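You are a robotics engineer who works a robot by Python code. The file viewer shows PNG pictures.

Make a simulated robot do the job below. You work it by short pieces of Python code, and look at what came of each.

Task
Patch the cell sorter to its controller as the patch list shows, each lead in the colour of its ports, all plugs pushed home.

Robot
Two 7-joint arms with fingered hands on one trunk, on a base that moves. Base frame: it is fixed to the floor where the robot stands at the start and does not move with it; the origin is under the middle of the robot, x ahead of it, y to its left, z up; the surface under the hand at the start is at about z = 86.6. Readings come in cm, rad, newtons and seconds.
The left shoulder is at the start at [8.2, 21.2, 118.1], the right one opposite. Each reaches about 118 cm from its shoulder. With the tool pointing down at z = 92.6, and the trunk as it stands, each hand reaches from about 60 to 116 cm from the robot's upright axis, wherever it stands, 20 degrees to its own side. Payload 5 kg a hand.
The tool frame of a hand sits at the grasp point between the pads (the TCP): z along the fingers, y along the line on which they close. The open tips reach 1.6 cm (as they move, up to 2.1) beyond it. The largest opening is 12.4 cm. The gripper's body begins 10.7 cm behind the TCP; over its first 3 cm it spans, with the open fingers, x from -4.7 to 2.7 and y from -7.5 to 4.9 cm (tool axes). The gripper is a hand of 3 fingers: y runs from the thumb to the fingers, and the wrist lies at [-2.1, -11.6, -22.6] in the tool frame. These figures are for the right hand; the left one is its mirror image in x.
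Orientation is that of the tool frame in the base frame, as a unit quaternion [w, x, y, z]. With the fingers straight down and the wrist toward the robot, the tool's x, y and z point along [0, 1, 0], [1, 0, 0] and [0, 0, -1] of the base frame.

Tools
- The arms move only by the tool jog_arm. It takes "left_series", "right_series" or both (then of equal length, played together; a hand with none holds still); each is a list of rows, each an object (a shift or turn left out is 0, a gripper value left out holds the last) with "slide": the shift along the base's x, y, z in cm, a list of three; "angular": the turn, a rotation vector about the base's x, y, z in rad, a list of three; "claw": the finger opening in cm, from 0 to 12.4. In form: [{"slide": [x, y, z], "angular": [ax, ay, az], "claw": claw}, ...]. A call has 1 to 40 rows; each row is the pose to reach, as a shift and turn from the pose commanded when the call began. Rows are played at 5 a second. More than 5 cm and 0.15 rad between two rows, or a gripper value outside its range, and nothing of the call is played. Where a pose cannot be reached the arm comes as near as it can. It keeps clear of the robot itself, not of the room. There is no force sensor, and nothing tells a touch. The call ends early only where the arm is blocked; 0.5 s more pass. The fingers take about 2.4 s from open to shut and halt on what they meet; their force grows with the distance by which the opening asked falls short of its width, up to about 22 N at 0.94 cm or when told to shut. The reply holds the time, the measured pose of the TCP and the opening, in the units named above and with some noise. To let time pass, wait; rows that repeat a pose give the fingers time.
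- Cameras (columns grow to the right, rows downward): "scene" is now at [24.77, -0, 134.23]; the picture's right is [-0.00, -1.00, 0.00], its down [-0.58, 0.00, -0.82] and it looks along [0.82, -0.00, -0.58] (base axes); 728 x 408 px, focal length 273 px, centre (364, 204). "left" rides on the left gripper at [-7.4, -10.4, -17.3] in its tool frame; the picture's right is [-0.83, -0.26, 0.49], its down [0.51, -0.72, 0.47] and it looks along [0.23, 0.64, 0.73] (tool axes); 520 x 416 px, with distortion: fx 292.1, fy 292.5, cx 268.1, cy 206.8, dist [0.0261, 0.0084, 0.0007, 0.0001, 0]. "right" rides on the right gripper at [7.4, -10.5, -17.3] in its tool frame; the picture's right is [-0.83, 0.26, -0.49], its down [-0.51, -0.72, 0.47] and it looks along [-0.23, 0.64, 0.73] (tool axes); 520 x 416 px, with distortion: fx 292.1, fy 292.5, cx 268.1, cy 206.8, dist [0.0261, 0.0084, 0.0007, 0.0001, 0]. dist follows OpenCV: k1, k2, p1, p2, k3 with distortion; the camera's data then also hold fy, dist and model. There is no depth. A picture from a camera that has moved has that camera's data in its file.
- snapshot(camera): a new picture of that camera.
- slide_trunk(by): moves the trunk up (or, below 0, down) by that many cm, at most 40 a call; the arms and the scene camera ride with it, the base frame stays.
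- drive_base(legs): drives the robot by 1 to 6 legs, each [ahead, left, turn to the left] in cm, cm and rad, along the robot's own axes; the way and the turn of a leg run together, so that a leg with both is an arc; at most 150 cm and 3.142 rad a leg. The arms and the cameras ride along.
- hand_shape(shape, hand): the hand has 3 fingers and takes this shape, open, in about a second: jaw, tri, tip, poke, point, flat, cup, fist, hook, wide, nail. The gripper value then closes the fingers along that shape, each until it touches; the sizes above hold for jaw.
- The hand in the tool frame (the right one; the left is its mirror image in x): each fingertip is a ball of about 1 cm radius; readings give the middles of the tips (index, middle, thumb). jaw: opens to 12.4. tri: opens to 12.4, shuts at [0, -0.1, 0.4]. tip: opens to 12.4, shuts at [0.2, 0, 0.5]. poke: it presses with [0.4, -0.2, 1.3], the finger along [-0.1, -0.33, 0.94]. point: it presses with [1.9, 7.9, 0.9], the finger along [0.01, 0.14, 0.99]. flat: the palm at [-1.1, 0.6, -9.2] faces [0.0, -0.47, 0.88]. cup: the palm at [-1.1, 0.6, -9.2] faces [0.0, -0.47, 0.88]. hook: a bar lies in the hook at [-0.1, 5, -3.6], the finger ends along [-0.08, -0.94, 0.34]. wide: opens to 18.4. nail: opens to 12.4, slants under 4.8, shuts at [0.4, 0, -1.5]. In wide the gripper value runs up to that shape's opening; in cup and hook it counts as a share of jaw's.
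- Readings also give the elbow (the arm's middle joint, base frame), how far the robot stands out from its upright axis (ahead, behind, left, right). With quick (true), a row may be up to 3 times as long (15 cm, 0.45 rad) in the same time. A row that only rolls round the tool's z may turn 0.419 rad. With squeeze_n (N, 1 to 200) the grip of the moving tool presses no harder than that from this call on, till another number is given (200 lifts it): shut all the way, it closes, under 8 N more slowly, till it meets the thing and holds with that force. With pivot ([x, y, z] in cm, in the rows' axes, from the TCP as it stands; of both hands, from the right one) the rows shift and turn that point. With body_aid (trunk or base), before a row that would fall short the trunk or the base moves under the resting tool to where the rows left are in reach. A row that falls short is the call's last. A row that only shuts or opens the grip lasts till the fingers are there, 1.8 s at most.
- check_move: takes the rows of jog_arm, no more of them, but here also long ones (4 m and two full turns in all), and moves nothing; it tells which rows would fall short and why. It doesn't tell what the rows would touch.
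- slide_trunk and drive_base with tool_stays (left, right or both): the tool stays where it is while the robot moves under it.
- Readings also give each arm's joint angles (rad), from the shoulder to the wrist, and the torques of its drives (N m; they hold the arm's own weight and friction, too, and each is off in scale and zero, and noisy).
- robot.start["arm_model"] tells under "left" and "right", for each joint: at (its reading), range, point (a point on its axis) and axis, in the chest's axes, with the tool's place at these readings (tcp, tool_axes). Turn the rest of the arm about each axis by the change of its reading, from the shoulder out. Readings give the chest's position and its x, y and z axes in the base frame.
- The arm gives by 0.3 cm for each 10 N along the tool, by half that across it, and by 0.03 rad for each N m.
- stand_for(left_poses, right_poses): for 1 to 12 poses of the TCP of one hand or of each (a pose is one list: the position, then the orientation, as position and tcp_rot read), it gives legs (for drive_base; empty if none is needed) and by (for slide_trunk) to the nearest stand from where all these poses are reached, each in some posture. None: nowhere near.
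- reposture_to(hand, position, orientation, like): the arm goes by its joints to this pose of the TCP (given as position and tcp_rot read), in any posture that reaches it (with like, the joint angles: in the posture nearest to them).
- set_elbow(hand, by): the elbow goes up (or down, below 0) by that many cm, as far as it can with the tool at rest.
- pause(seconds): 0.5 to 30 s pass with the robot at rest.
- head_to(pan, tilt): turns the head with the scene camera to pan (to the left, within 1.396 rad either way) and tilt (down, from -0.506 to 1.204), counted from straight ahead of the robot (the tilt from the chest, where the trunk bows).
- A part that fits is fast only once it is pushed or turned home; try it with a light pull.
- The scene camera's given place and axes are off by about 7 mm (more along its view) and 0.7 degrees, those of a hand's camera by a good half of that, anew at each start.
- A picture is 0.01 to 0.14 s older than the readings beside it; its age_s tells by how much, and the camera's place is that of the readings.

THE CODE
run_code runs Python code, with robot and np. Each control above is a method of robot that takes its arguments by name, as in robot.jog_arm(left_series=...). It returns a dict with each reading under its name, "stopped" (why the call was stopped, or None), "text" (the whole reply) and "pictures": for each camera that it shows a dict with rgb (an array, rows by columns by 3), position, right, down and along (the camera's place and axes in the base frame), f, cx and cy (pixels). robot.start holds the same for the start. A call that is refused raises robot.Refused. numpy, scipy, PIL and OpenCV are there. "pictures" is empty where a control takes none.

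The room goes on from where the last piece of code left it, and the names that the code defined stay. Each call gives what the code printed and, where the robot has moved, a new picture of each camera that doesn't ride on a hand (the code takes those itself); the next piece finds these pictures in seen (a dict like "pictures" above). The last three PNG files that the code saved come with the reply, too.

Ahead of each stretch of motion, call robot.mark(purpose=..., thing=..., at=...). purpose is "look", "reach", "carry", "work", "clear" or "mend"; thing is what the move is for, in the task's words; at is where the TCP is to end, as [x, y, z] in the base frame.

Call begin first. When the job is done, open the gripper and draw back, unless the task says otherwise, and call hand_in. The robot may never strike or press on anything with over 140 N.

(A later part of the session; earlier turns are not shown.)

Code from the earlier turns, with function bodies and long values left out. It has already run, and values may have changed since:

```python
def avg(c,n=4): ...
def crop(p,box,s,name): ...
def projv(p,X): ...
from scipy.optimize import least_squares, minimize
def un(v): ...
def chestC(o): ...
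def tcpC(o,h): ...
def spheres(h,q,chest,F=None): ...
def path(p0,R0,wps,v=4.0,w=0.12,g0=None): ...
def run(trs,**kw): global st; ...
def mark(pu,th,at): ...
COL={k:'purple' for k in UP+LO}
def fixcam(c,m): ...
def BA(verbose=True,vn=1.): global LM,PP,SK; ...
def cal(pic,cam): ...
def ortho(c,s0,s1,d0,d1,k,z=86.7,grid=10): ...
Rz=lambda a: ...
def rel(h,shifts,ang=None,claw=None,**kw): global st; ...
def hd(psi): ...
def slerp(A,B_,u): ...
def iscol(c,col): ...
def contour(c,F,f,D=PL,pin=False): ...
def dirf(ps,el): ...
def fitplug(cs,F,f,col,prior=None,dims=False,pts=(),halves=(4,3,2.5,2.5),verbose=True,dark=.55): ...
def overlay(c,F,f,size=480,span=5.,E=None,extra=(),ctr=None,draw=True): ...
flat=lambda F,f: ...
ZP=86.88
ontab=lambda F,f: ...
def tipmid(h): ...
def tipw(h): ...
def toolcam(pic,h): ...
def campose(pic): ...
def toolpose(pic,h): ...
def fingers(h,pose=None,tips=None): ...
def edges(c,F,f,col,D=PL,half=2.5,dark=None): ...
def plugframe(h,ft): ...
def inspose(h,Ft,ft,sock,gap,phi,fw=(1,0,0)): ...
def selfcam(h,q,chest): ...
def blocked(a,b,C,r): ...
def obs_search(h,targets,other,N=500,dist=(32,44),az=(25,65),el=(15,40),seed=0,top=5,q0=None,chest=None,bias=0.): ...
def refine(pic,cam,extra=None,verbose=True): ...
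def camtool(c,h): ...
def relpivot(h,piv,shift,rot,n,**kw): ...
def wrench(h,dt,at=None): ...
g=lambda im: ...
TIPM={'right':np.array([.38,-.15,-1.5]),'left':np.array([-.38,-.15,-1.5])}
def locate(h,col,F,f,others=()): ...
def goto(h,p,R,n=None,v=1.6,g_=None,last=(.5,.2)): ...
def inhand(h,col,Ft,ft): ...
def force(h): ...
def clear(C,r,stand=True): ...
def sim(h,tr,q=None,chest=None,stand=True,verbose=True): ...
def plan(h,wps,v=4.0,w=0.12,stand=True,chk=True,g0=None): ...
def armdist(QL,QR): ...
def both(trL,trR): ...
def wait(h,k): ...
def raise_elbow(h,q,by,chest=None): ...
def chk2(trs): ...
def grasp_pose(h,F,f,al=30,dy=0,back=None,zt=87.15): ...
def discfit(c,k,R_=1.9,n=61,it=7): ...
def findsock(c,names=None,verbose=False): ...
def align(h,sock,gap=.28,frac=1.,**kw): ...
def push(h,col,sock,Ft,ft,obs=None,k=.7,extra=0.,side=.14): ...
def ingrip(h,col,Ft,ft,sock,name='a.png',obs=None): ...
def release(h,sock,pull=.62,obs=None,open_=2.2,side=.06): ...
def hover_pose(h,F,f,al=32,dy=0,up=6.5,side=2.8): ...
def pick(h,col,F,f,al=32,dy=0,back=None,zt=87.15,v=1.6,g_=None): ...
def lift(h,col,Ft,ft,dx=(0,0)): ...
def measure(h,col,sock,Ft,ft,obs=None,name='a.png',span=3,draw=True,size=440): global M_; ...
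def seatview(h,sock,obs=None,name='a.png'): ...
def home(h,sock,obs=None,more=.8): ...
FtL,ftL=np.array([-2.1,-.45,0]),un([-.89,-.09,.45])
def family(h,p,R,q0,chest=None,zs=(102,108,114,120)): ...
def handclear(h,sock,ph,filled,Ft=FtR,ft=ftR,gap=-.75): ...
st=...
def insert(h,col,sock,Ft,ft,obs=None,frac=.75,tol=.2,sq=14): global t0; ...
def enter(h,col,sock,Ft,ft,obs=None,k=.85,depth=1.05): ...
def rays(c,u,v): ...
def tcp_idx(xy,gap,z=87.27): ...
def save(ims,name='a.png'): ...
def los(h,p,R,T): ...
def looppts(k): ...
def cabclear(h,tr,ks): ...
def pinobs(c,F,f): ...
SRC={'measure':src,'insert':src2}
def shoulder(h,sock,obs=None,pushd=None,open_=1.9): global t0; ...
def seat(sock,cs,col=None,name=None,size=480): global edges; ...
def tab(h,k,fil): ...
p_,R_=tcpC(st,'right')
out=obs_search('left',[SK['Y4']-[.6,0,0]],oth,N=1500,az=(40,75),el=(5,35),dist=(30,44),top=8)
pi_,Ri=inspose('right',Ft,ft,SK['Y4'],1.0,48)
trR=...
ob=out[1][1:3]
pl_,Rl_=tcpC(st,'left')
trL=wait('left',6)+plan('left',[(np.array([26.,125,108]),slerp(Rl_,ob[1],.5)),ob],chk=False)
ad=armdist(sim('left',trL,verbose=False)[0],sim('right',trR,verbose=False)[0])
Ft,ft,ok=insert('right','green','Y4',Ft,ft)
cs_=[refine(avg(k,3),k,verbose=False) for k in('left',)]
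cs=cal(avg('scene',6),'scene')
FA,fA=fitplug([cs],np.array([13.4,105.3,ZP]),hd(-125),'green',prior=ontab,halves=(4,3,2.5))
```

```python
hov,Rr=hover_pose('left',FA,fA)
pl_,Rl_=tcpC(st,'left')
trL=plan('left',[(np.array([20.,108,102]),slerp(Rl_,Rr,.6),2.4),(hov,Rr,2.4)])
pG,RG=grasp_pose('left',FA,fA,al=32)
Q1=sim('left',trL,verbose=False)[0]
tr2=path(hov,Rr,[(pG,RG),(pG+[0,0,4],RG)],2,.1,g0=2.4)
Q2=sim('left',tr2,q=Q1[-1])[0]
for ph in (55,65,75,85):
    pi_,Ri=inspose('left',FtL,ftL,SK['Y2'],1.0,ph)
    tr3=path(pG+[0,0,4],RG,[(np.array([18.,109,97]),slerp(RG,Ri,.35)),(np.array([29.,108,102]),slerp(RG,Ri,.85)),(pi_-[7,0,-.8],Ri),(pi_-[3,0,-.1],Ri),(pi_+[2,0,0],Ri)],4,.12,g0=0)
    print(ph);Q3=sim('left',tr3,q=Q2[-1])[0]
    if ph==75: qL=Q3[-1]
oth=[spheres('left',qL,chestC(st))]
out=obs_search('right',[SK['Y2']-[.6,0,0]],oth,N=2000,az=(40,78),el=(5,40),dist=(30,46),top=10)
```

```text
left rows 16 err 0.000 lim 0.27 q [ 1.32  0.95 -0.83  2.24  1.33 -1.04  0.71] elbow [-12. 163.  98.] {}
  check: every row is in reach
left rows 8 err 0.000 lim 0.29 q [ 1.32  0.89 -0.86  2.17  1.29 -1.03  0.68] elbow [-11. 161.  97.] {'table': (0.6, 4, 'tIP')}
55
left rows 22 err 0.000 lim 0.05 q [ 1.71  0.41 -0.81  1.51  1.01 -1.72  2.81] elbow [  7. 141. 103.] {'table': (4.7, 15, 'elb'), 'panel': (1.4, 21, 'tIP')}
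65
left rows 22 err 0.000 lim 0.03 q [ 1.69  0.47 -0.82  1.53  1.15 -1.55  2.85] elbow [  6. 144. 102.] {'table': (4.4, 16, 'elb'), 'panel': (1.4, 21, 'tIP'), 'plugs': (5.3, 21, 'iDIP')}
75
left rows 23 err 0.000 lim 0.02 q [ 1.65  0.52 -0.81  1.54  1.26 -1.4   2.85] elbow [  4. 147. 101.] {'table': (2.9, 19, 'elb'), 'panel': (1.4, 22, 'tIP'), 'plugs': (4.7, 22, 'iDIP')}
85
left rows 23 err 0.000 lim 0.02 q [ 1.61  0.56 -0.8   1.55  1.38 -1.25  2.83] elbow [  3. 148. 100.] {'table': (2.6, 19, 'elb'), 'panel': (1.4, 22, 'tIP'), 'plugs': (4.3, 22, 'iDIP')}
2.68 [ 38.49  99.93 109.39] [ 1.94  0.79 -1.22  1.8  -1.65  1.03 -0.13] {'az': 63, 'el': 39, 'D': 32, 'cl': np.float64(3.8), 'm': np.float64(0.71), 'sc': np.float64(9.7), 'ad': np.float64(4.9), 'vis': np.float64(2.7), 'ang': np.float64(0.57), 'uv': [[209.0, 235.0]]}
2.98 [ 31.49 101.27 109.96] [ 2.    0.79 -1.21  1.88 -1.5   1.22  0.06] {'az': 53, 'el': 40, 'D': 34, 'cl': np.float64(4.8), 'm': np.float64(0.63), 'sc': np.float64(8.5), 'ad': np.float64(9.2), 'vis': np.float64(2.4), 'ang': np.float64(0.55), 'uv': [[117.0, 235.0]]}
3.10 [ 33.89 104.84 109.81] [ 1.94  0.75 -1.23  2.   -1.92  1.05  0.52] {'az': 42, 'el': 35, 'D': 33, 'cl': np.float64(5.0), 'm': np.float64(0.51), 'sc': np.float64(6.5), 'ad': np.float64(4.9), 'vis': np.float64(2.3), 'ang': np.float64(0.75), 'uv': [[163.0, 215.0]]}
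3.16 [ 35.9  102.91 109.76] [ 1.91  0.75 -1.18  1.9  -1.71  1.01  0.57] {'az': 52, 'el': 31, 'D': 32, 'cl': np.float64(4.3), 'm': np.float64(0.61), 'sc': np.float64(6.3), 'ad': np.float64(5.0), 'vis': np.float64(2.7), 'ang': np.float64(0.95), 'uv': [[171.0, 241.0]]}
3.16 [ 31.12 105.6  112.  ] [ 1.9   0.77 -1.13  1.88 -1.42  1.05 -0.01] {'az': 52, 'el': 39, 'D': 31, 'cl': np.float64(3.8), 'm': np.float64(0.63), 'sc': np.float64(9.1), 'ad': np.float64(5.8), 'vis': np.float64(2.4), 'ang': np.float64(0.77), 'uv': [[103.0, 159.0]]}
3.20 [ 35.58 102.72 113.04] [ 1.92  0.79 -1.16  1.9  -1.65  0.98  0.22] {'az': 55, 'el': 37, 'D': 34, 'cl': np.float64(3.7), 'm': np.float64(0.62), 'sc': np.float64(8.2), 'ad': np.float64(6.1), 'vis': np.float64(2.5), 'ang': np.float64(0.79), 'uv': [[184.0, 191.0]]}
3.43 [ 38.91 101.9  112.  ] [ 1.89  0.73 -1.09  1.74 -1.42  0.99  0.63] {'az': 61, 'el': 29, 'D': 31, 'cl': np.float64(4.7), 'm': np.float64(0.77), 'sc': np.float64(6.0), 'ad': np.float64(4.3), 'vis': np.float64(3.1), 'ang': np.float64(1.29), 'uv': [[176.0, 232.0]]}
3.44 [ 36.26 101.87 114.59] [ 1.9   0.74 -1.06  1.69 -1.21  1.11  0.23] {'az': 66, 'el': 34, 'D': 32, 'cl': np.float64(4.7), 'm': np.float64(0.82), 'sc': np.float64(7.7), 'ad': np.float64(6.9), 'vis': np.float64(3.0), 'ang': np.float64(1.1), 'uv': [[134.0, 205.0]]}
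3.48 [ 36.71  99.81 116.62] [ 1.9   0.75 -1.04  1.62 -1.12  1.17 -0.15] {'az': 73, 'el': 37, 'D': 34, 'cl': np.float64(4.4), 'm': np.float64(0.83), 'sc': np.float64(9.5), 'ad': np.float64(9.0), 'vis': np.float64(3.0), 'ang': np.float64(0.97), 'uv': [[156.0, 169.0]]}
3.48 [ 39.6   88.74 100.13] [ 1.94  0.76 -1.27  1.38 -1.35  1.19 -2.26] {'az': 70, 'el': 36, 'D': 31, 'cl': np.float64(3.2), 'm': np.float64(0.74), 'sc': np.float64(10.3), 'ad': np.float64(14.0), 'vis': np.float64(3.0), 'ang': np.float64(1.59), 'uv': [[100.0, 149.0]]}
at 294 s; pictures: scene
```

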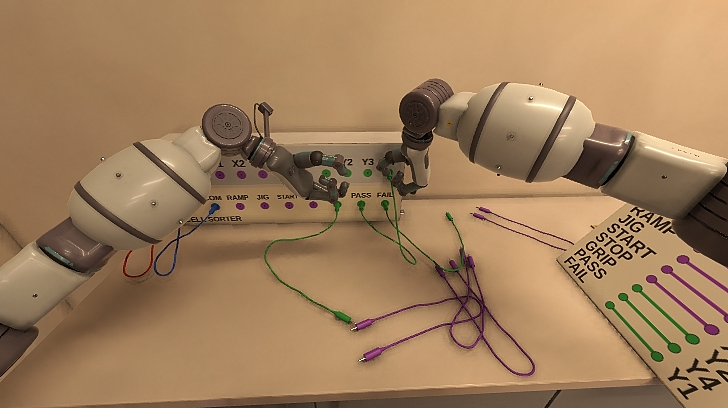

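```python
obR=out[1][1:3]
p_,R_=tcpC(st,'right')
trR=plan('right',[(p_-4.5*R_[:,2],R_,2.4),(np.array([33.,96,109]),slerp(R_,obR[1],.5),2.4),(obR[0],obR[1],2.4)],chk=False)
both(trL,trR);cabclear('left',trL+tr2,['24V','0V','FEED','COM','GRIP']);chk2({'left':trL,'right':trR})
QR=sim('right',trR,verbose=False)[0]
pi_,Ri=inspose('left',FtL,ftL,SK['Y2'],1.0,58)
tr3=path(pG+[0,0,4],RG,[(np.array([19.,111,97]),slerp(RG,Ri,.35)),(np.array([30.,111,101.5]),slerp(RG,Ri,.75)),(pi_-[6,-1,-.5],slerp(RG,Ri,.93)),(pi_-[2.5,0,-.1],Ri),(pi_,Ri)],4,.12,g0=0)
Q3=sim('left',tr3,q=Q2[-1])[0]
print(armdist(Q3,QR[-1:]))
print(Q3[:,6])
```

```text
right rows 8 err 0.000 lim 0.56 q [ 2.01  0.79 -1.22  1.88 -1.49  1.21  0.06] elbow [ -3.  51. 115.] {'panel': (2.9, 0, 'tIP'), 'stand': (4.9, 7, 'elb'), 'plugs': (2.4, 0, 'mDIP')}
arms (9.8, 7, 'iDIP', 'mPIP')
cables left (np.float64(11.0), 20, 'mMCP', array([ 32.  , 108.87,  88.  ]))
check: every row is in reach
left 
left rows 20 err 0.000 lim 0.12 q [ 1.67  0.43 -0.78  1.58  1.03 -1.71  2.85] elbow [  6. 143. 101.] {'table': (5.1, 0, 'mDIP'), 'panel': (3.4, 19, 'tIP')}
(7.9, 16, 'tIP', 'iDIP')
[0.74 0.84 0.98 1.12 1.26 1.4  1.54 1.68 1.81 1.94 2.07 2.19 2.3  2.42 2.53 2.65 2.76 2.85 2.88 2.85]
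at 294 s; pictures: scene
```

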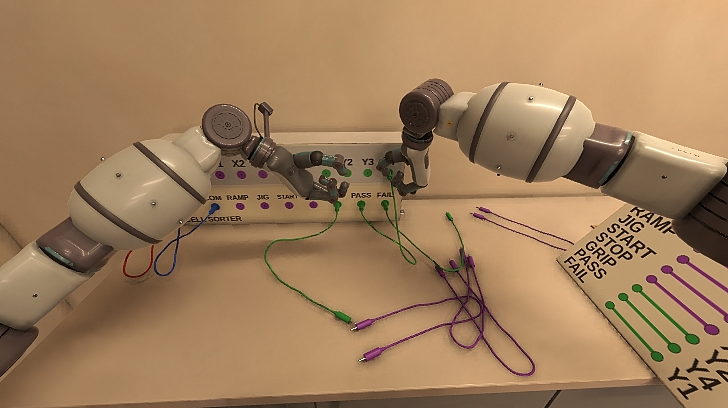

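```python
mark('reach','green lead plug (for Y2)',pG)
run({'left':trL,'right':trR})
F,f,i0=locate('left','green',FA,fA)
cl=cal(avg('left'),'left'); cr=cal(avg('right'),'right')
save([g(i0)],'a.png')
save([g(cl['rgb']),g(cr['rgb'])],'b.png')
save([g(ortho(cl,65,112,-2,38,18,z=86.6,grid=5))],'c.png')
```

```text
left miss [ 0.04 -0.06 -0.15] rot [ 0.16 -0.13  0.11]
right miss [ 0.22  0.04 -0.04] rot [-0.04 -0.01  0.31]
left p [ 12.02 108.38  92.03] z [-0.29 -0.44 -0.85] x [ 0.47  0.71 -0.53] gap 2.32 q [ 1.31  0.95 -0.83  2.24  1.32 -1.04  0.7 ] elb [-12.23 162.95  98.44]
right p [ 31.71 101.31 109.92] z [ 0.48  0.83 -0.28] x [ 0.85 -0.52 -0.1 ] gap 2.28 q [ 2.02  0.79 -1.24  1.88 -1.49  1.2   0.04] elb [ -3.07  51.15 115.73]
F [ 13.21 105.41  86.88] psi -123.0 el 0.1 sd [0.02 0.02 0.02] [0.66 0.56] n [25] off [-0.09] rms 0.26
at 297 s; pictures: scene, a.png, b.png, c.png
```

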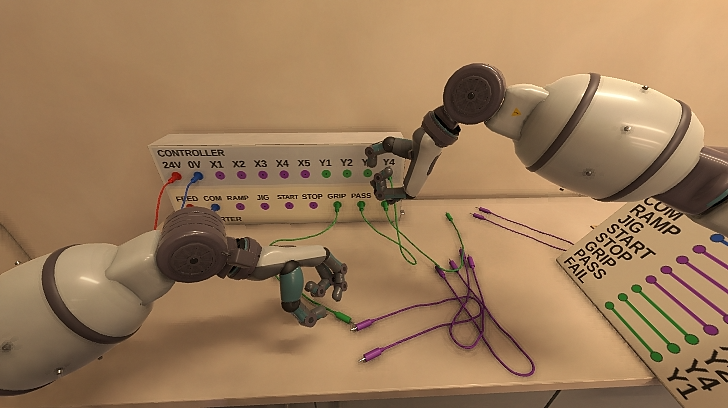

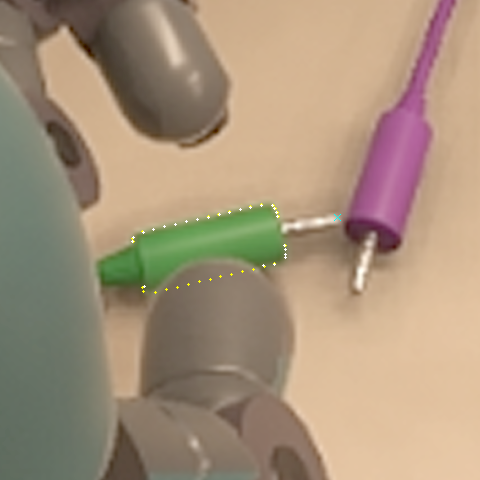

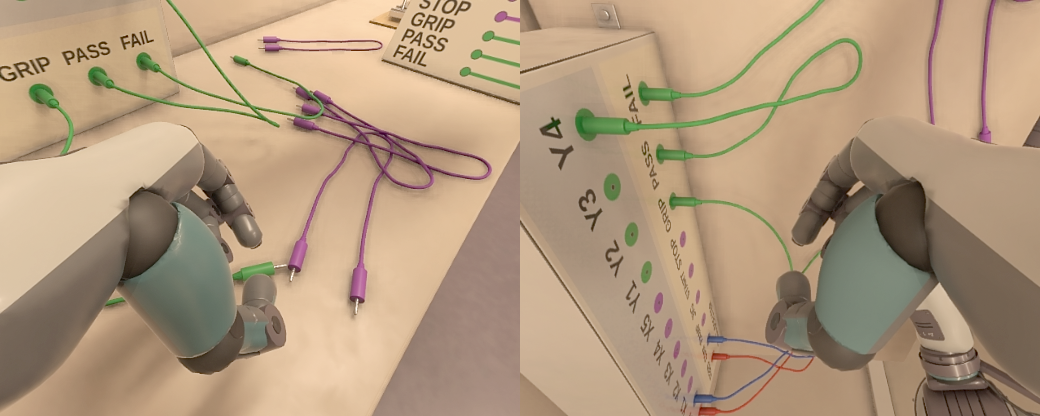

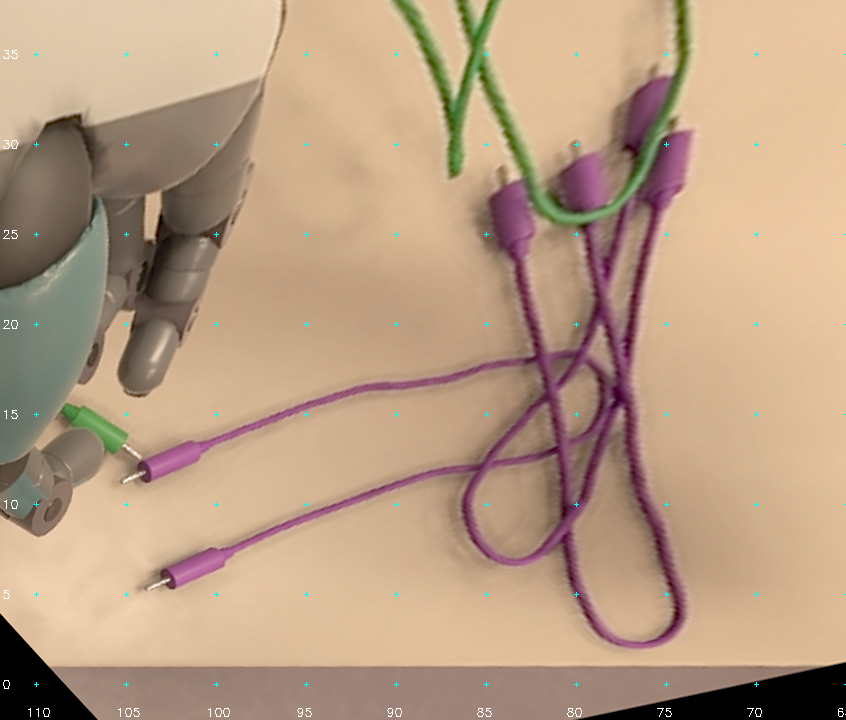

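```python
cT=cal(avg('left',10),'left')
crop(cT,(285,75,500,205),5,'a.png')
crop(cT,(330,110,430,190),11,'b.png')
```

```text
at 297 s; pictures: a.png, b.png
```

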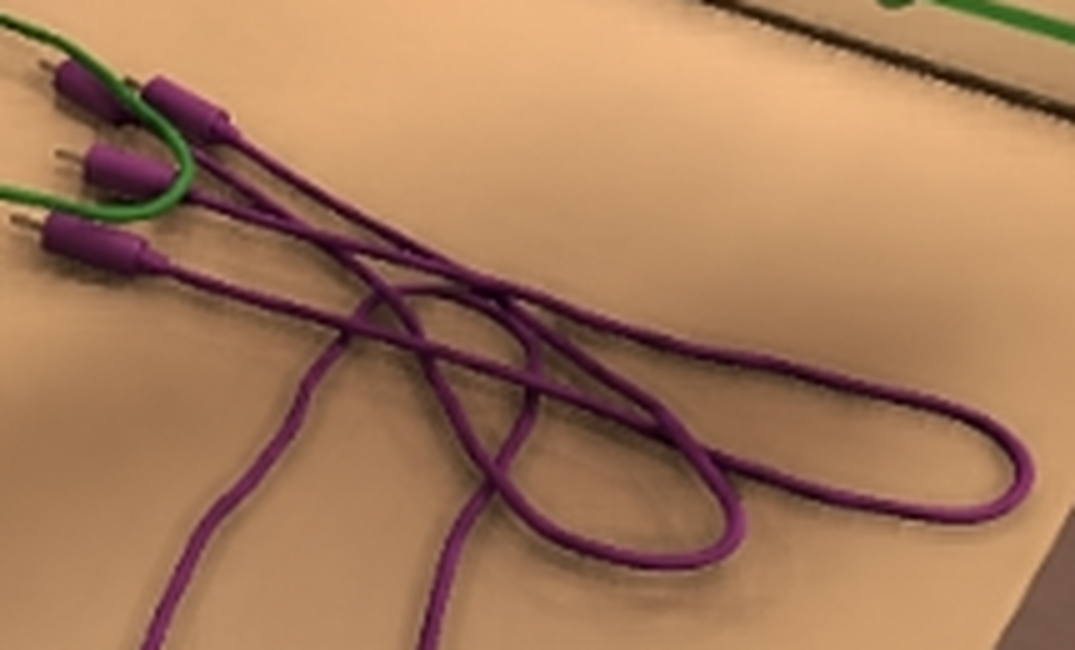

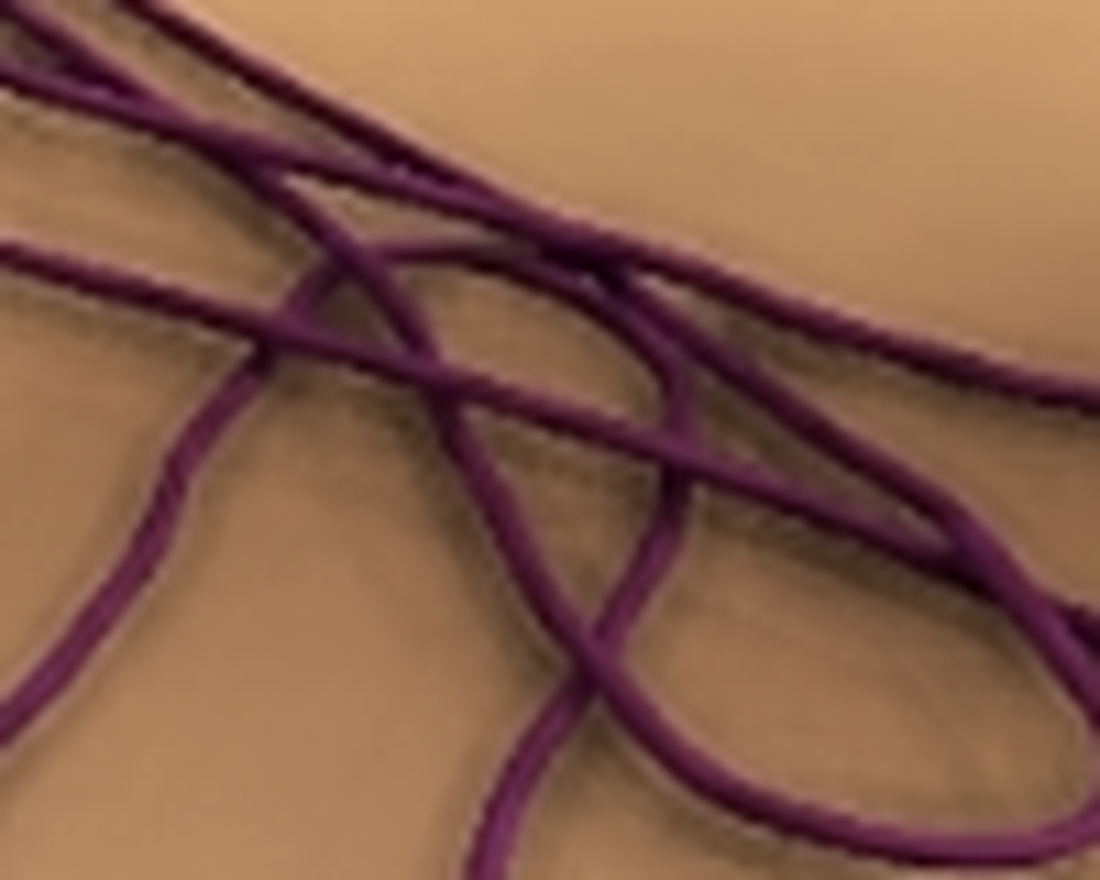

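```python
Ft,ft,i1=pick('left','green',F,f)
cT2=cal(avg('left',8),'left')
pi_,Ri=inspose('left',Ft,ft,SK['Y2'],1.0,58)
mark('carry','green plug to Y2',pi_)
Ft,ft,i2=lift('left','green',Ft,ft)
save([g(i1),g(i2)],'a.png')
save([g(ortho(cT2,65,95,-2,36,24,z=86.7,grid=5))],'b.png')
pi_,Ri=inspose('left',Ft,ft,SK['Y2'],1.0,58)
p_,R_=tcpC(st,'left')
trL=plan('left',[(np.array([19.,111,97]),slerp(R_,Ri,.35)),(np.array([30.,111,101.5]),slerp(R_,Ri,.75)),(pi_-[6,-1,-.5],slerp(R_,Ri,.93)),(pi_-[2.5,0,-.1],Ri),(pi_,Ri)])
Q3=sim('left',trL,verbose=False)[0];print(Q3[:,6]);print(armdist(Q3,np.array([st['right_joint angles']])))
```

```text
left rows 3 err 0.000 lim 0.36 q [ 1.25  0.89 -0.88  2.15  1.24 -0.98  0.66] elbow [-12. 161.  95.] {'table': (0.6, 2, 'tIP')}
moved [ 2.27 -1.49 -6.27] asked [ 2.4  -1.69 -6.36] rot [-0.25  0.28  0.33] gap 2.32  
tips off [-0.05  0.02  0.06] [[-0.51, 2.15, -1.44], [1.23, -0.44, -5.64], [-0.17, -2.25, -1.66]]
gap 0.61 [[-0.59, 1.07, -1.49], [1.22, -0.48, -6.08], [-0.32, -1.67, -1.75]] None
F [ 12.87 105.65  86.88] psi -127.3 el 0.0 sd [0.01 0.01 0.02] [0.56 0.55] n [26] off [-0.15] rms 0.42 
in tool [-2.11 -0.52  0.01] [-0.85 -0.07  0.53] back 2.28
moved [ 0.13 -0.05  3.94] asked [0 0 4] rot [0.02 0.03 0.11] gap 0.43  
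in hand [-2.08 -0.52  0.06] [-0.86 -0.08  0.51] back 2.28 n 24 gap 0.43
left rows 21 err 0.000 lim 0.09 q [ 1.63  0.42 -0.75  1.62  0.95 -1.71  2.89] elbow [  5. 142. 100.] {'table': (4.8, 16, 'elb'), 'panel': (3.6, 20, 'tIP')}
  check: every row is in reach
[0.74 0.84 0.97 1.11 1.24 1.37 1.51 1.65 1.78 1.91 2.03 2.15 2.26 2.37 2.48 2.59 2.7  2.8  2.89 2.91 2.89]
(7.8, 17, 'tIP', 'iDIP')
at 302 s; pictures: scene, a.png, b.png
```

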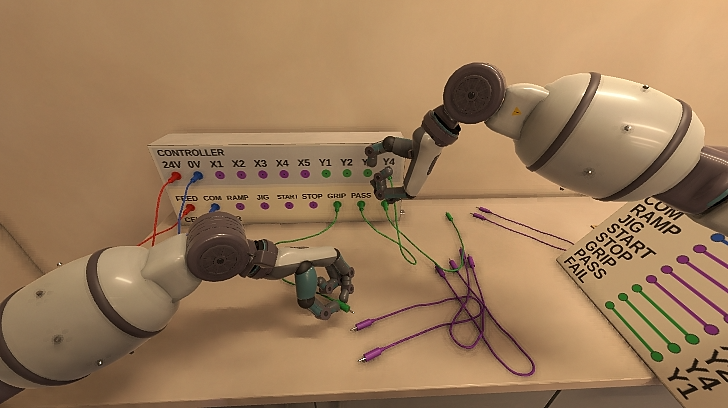

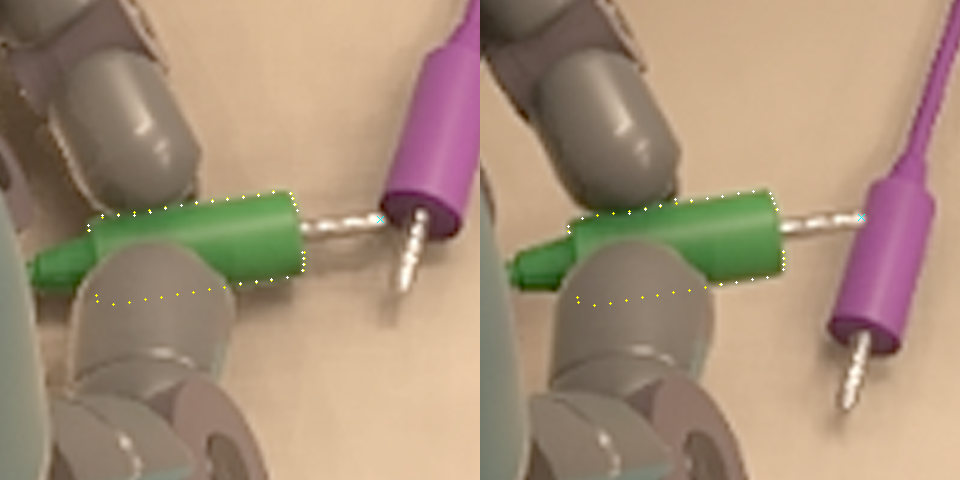

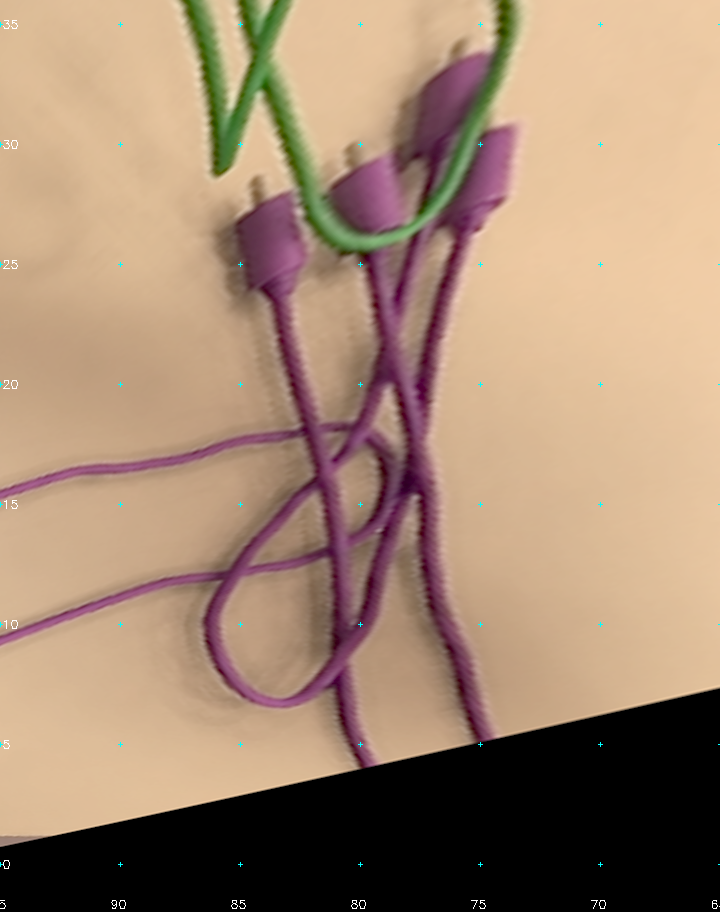

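```python
run({'left':trL},squeeze_n=8)
Ft,ft,i3=inhand('left','green',Ft,ft)
Ft,ft=measure('left','green','Y2',Ft,ft)
save([g(M_['cs'][0]['rgb']),g(M_['cs'][1]['rgb'])],'b.png')
p2,R2=inspose('left',Ft,ft,SK['Y2'],-1.0,58)
sim('left',[(p2,R2,0)])
```

```text
left miss [ 0.04  0.2  -0.03] rot [ 0.19 -0.14 -0.34]
left p [ 43.68 105.32 101.69] z [ 0.51 -0.71 -0.49] x [-0.86 -0.46 -0.22] gap 0.38 q [ 1.64  0.42 -0.75  1.62  0.95 -1.71  2.88] elb [  5.49 142.23  99.92]
in hand [-2.14 -0.51 -0.04] [-0.87 -0.07  0.49] back 2.27 n 9 gap 0.38
socks [4, 6] n [9, 22] pin [1, 3] TIP [-1.11  0.04  0.09] (body only [-1.11  0.05  0.11] ) dir [2.12 2.3 ] in tool [-2.06 -0.36  0.22] [-0.89 -0.09  0.46] gap 0.38
left rows 1 err 0.000 lim 0.19 q [ 1.68  0.41 -0.77  1.52  1.01 -1.69  2.81] elbow [  6. 141. 102.] {'panel': (1.5, 0, 'tIP')}
at 306 s; pictures: scene, a.png, b.png
```

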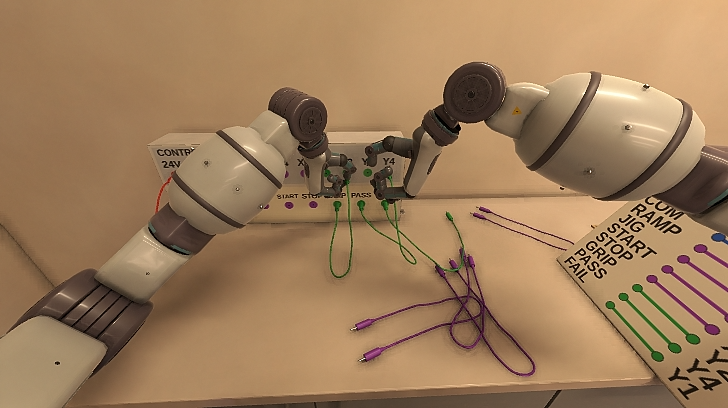

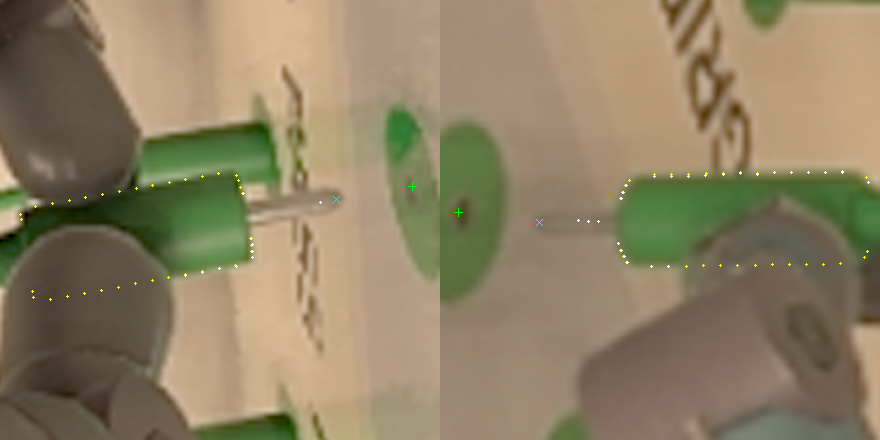

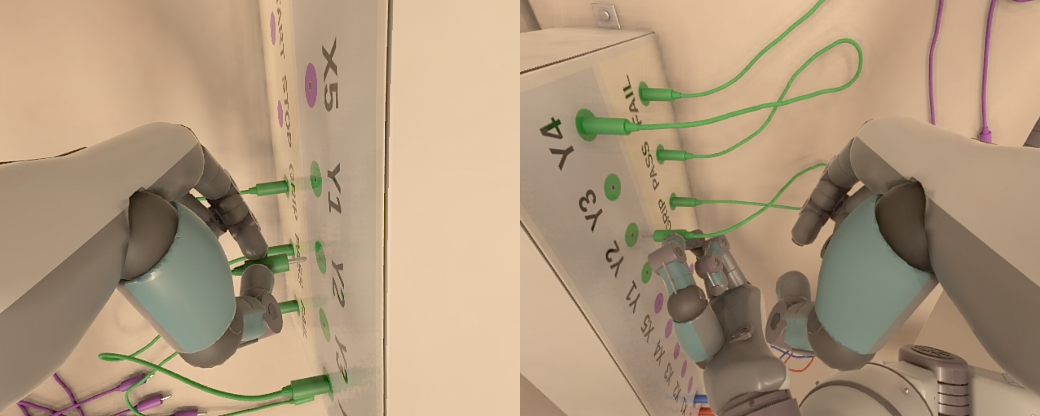

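```python
Ft,ft,ok=insert('left','green','Y2',Ft,ft)
print(ok, st['left_joint angles'])
```

```text
moved [ 0.62 -0.07  0.02] asked [ 0.69  0.05 -0.  ] rot [ 0.06  1.86 -1.25] gap 0.39  
socks [3, 1] n [8, 23] pin [2, 5] TIP [-0.41  0.15 -0.15] (body only [-0.4   0.14 -0.13] ) dir [ 2.6  -0.53] in tool [-2.12 -0.36  0.16] [-0.89 -0.06  0.45] gap 0.39
moved [-0.05 -0.18  0.1 ] asked [ 0.   -0.13  0.13] rot [-0.03 -0.1  -0.09] gap 0.39  
socks [3, 1] n [9, 23] pin [2, 4] TIP [-0.43 -0.08  0.05] (body only [-0.43 -0.06  0.03] ) dir [ 2.34 -0.35] in tool [-2.08 -0.3   0.24] [-0.89 -0.06  0.45] gap 0.39
moved [ 1.5  -0.    0.05] asked [ 1.48  0.06 -0.04] rot [0. 0. 0.] gap 0.45  
force [ 4.41 -0.53  1.99] j7 -0.10
face [-0.52 -0.34  0.34] dir [ 2.74 -0.18] back 2.15 n [5, 13] gap 0.45
gap 1.98 [[-0.54, 2.01, -1.39], [1.34, -0.45, -5.73], [-0.17, -1.99, -1.71]] None
regrip shift [-1.48 -0.21 -0.97]
moved [-1.53 -0.21 -0.78] asked [-1.48 -0.21 -0.97] rot [-0.04  0.04  0.09] gap 1.67  
gap 0.39 [[-0.53, 0.71, -1.51], [1.21, -0.46, -6.45], [-0.25, -1.58, -1.67]] None
moved [0.38 0.05 0.22] asked [1.32 0.1  0.  ] rot [ 0.   -0.18  0.21] gap 0.12  
force [29.02 -2.61  4.04] j7 -0.23
True [1.644, 0.405, -0.759, 1.56, 0.967, -1.696, 2.845]
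at 315 s; pictures: scene, a.png, b.png, c.png
```

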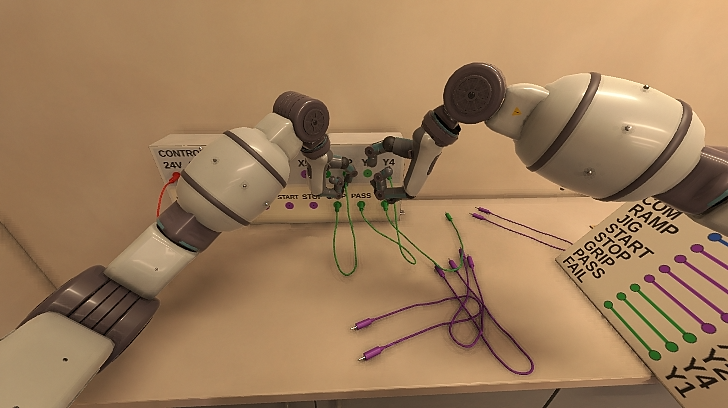

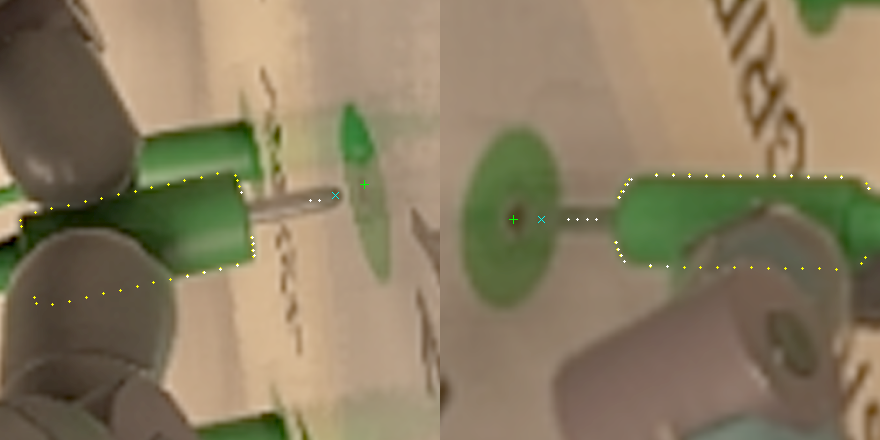

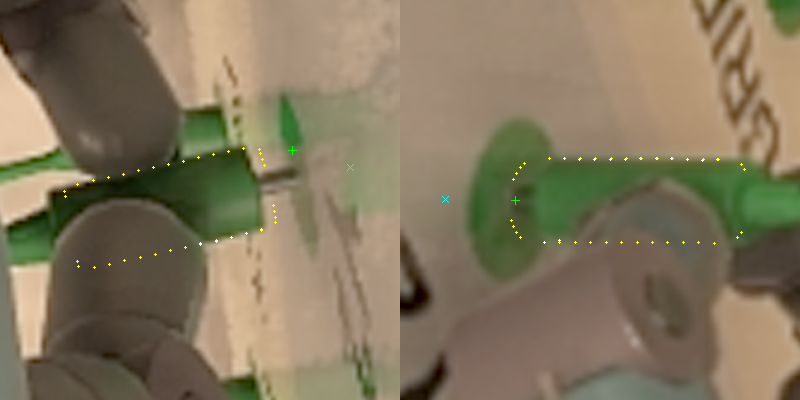

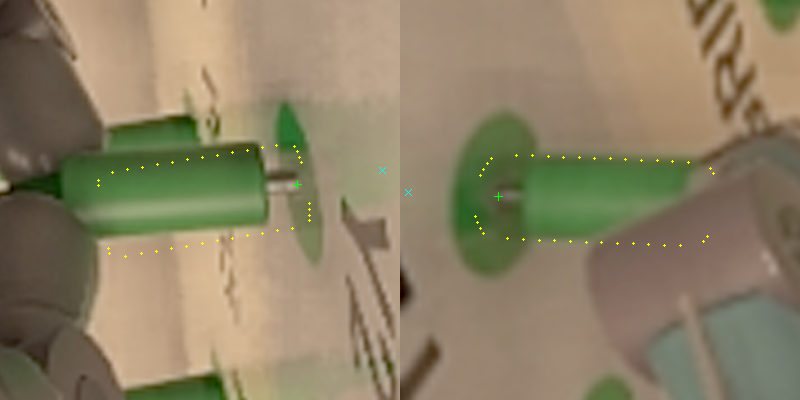

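```python
mark('mend','green plug in Y2 (tilted, short of home)',tcpC(st,'left')[0])
rel('left',[[-.5,0,.1],[-.95,-.03,.2]]);force('left')
cl=cal(avg('left',4),'left'); cr=cal(avg('right',4),'right'); crr=refine(avg('right',4),'right')
p0,R0=camtool(cl,'left'); tm=p0+R0@(TIPM['left']+[0,0,.2]); print('tips - socket',tm-SK['Y2'])
ims=[]
for c in (cl,cr,crr): ims.append(g(overlay(c,SK['Y2']-[.55,0,0],np.array([1.,0,0]),span=3,extra=[SK['Y2']],ctr=SK['Y2']-[1.8,0,0],size=400)))
save(ims,'a.png')
```

```text
moved [-0.15  0.07  0.03] asked [-0.95 -0.03  0.2 ] rot [-0.01  0.08  0.13] gap 0.05  
force [ 9.89 -0.93  2.59] j7 -0.07
right ['X1', 'X2', 'Y3'] shift [ 0.02  0.05 -0.03] [ 0.12  0.02 -0.02] res 0.06
tips - socket [-3.84  0.08 -0.67]
at 315 s; pictures: scene, a.png
```

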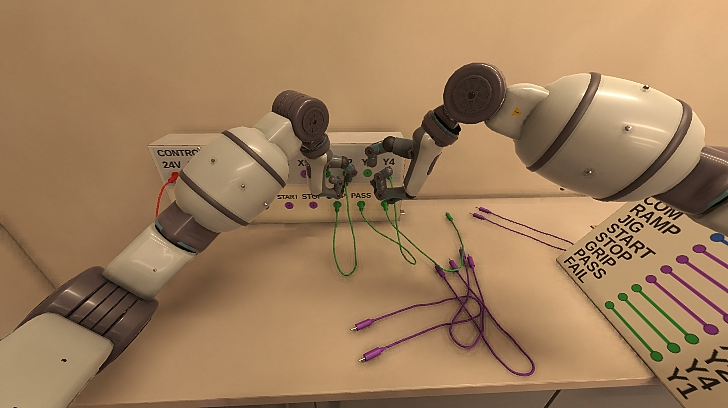

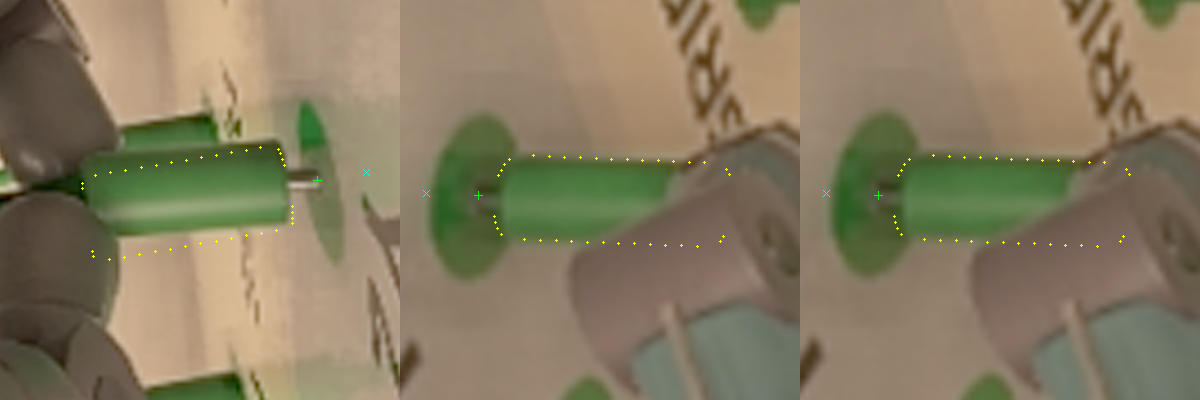

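```python
cs_=[cl,crr]; pose=camtool(cl,'left')
for c in cs_: c['occ']=fingers('left',pose)
Fw,fw=fitplug(cs_,SK['Y2']-[.6,0,0],un([1,-.1,.05]),'green',halves=(4,3,2.5,2.5))
print(Fw-SK['Y2'],fw,'rear',Fw-2.95*fw-SK['Y2'],'at 3.3',Fw-3.3*fw-SK['Y2'])
print('tips',[pose[0]+pose[1]@np.array(t)-SK['Y2'] for t in st['left_fingertips']])
print('tool y',pose[1][:,1],'z',pose[1][:,2])
save([g(overlay(c,Fw,fw,span=3,extra=[SK['Y2']],ctr=SK['Y2']-[1.8,0,0],size=480,E=E)) for c,E in zip(cs_,fitplug.E)],'a.png')
```

```text
F [ 47.29 105.82 102.5 ] psi -2.7 el 4.7 sd [0.01 0.01 0.02] [0.59 1.05] n [24, 15] off [ 0.07 -0.11] rms 0.54 
[-0.53  0.04 -0.07] [ 1.   -0.05  0.08] rear [-3.46  0.18 -0.31] at 3.3 [-3.81  0.2  -0.34]
tips [array([-3.81,  0.68, -1.2 ]), array([-8.01,  3.53,  2.01]), array([-4.3 , -0.38,  0.42])]
tool y [-0.09  0.53 -0.84] z [ 0.48 -0.72 -0.5 ]
at 315 s; pictures: a.png
```

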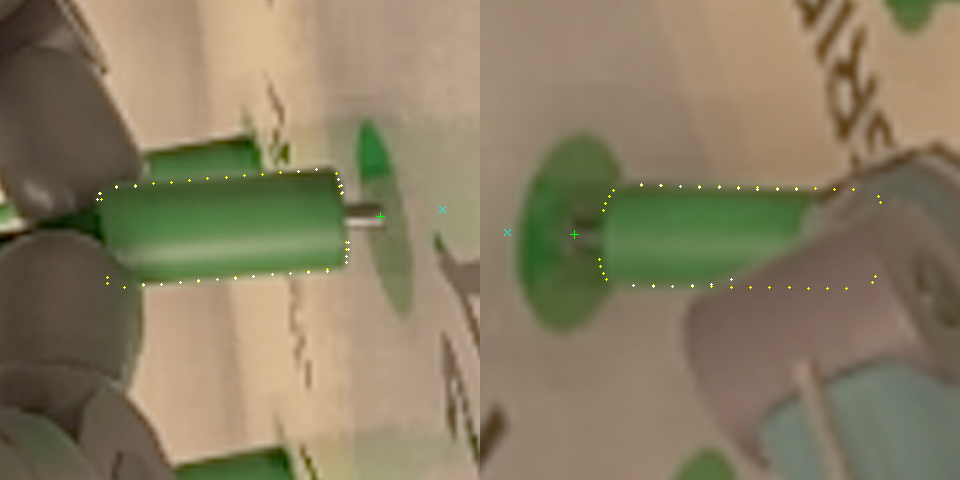

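```python
rel('left',[[-.15,-.15,.28],[-.2,-.28,.52]]);force('left')
def tilt(h,sock,gp,name='a.png'):
    o={'right':'left','left':'right'}[h]
    cs_=[cal(avg(h,3),h),refine(avg(o,3),o,verbose=False)]; pose=camtool(cs_[0],h)
    for c in cs_: c['occ']=fingers(h,pose)
    Fw,fw=fitplug(cs_,SK[sock]-[gp,0,0],un([1,0,0]),COL[sock],halves=(4,3,2.5,2.5),verbose=False)
    print('face',Fw-SK[sock],'rear',Fw-3.3*fw-SK[sock],'tips',st[h+'_fingertips'],[len(e) for e in fitplug.E])
    save([g(overlay(c,Fw,fw,span=3,extra=[SK[sock]],ctr=SK[sock]-[1.8,0,0],size=440,E=E)) for c,E in zip(cs_,fitplug.E)],name)
tilt('left','Y2',.55)
```

```text
moved [-0.1  -0.16  0.36] asked [-0.2  -0.28  0.52] rot [-0.03  0.36 -0.18] gap 0.01  
force [ 3.83 -3.09  4.19] j7 -0.12
face [-0.49 -0.01  0.06] rear [-3.79  0.04  0.03] tips [[-0.6, 0.66, -1.41], [1.21, -0.2, -7.13], [-0.16, -1.25, -1.79]] [21, 16]
at 316 s; pictures: scene, a.png
```

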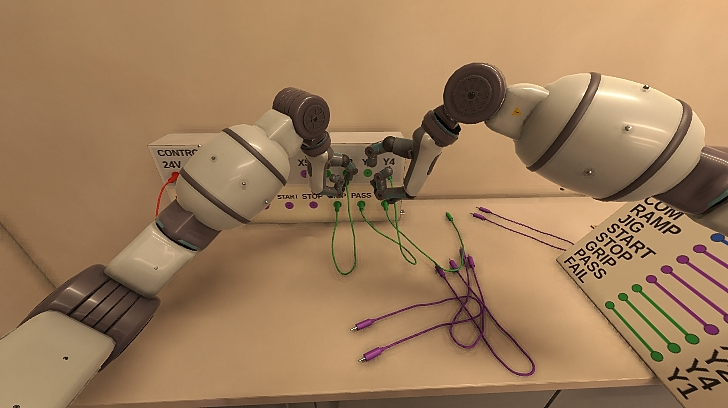

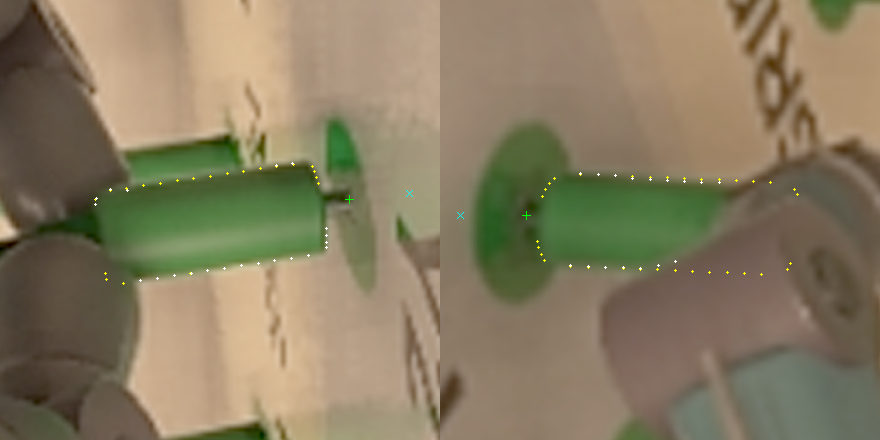

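```python
mark('work','green plug in Y2, press home',tcpC(st,'left')[0]+[.5,0,0])
rel('left',[[x*1.05,.08*x*x,-.06*x] for x in(.28,.56,.82,1)]);force('left')
tilt('left','Y2',.05)
```

```text
moved [ 0.57  0.03 -0.01] asked [ 1.05  0.08 -0.06] rot [0.04 0.04 0.03] gap 0.01  
force [16.03 -2.88  7.8 ] j7 -0.20
face [-0.   -0.03  0.05] rear [-3.3   0.   -0.02] tips [[-0.63, 0.85, -1.42], [1.21, -0.2, -7.13], [-0.05, -1.28, -1.7]] [17, 12]
at 317 s; pictures: scene, a.png
```

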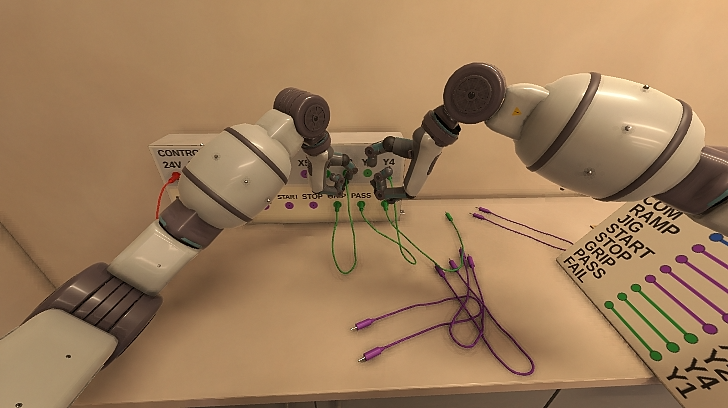

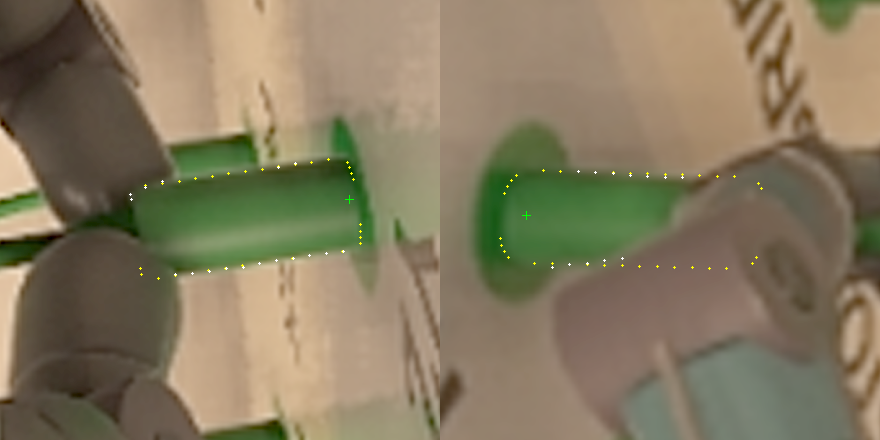

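```python
SRC['refine']='''def refine(pic,cam,extra=None,verbose=True):
    c=cal(pic,cam);ob=findsock(c)
    for k in list(ob):
        v=SK[k]-c['position'];D=np.linalg.norm(v)
        if v[0]/D<.13 or np.linalg.norm(projv(c,SK[k])-ob[k])*(v@c['along'])/c['f']>(.4 if cam!='scene' else 1): ob.pop(k)
    ob.update(extra or {})
    if not ob:
        if verbose:print(cam,'no sockets')
        return c
    X=np.array([SK[k] for k in ob]);U=np.array(list(ob.values()));V=X-c['position'];D=np.linalg.norm(V,axis=1)
    sg=(np.maximum(.12,.012*c['f']/D)*np.maximum(1,.35/(V[:,0]/D))**2)[:,None]
    fr=lambda m:np.r_[((projv(fixcam(c,m),X)-U)/sg).ravel(),m/np.array([.12]*3+[.003]*3)]
    s=least_squares(fr,np.zeros(6),loss='soft_l1',f_scale=2.);c2_=fixcam(c,s.x)
    if verbose:print(cam,list(ob),'shift',c2_['position']-c['position'],s.x[3:]*57.3,'res %.2f'%np.abs(projv(c2_,X)-U).max())
    c2_['ob']=ob;return c2_
'''
exec(SRC['refine'])
_=refine(avg('left',3),'left');_=refine(avg('right',3),'right')
save(release('left','Y2',pull=.7,side=.06))
```

```text
left ['X5'] shift [-0.04  0.06 -0.  ] [ 0.04 -0.03 -0.01] res 0.07
right ['Y3'] shift [-0.06 -0.08 -0.1 ] [0.11 0.07 0.07] res 0.01
moved [-0.12 -0.07  0.01] asked [-0.7  -0.06  0.  ] rot [-0.04 -0.04 -0.03] gap 0.0  
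force [ 2.41 -2.08  4.59] j7 -0.20
gap 2.32 [[-0.54, 2.2, -1.51], [1.23, -0.33, -5.71], [-0.31, -2.15, -1.72]] None
Y2 gap 0.04 rear edge pts 1
at 319 s; pictures: scene, a.png
```

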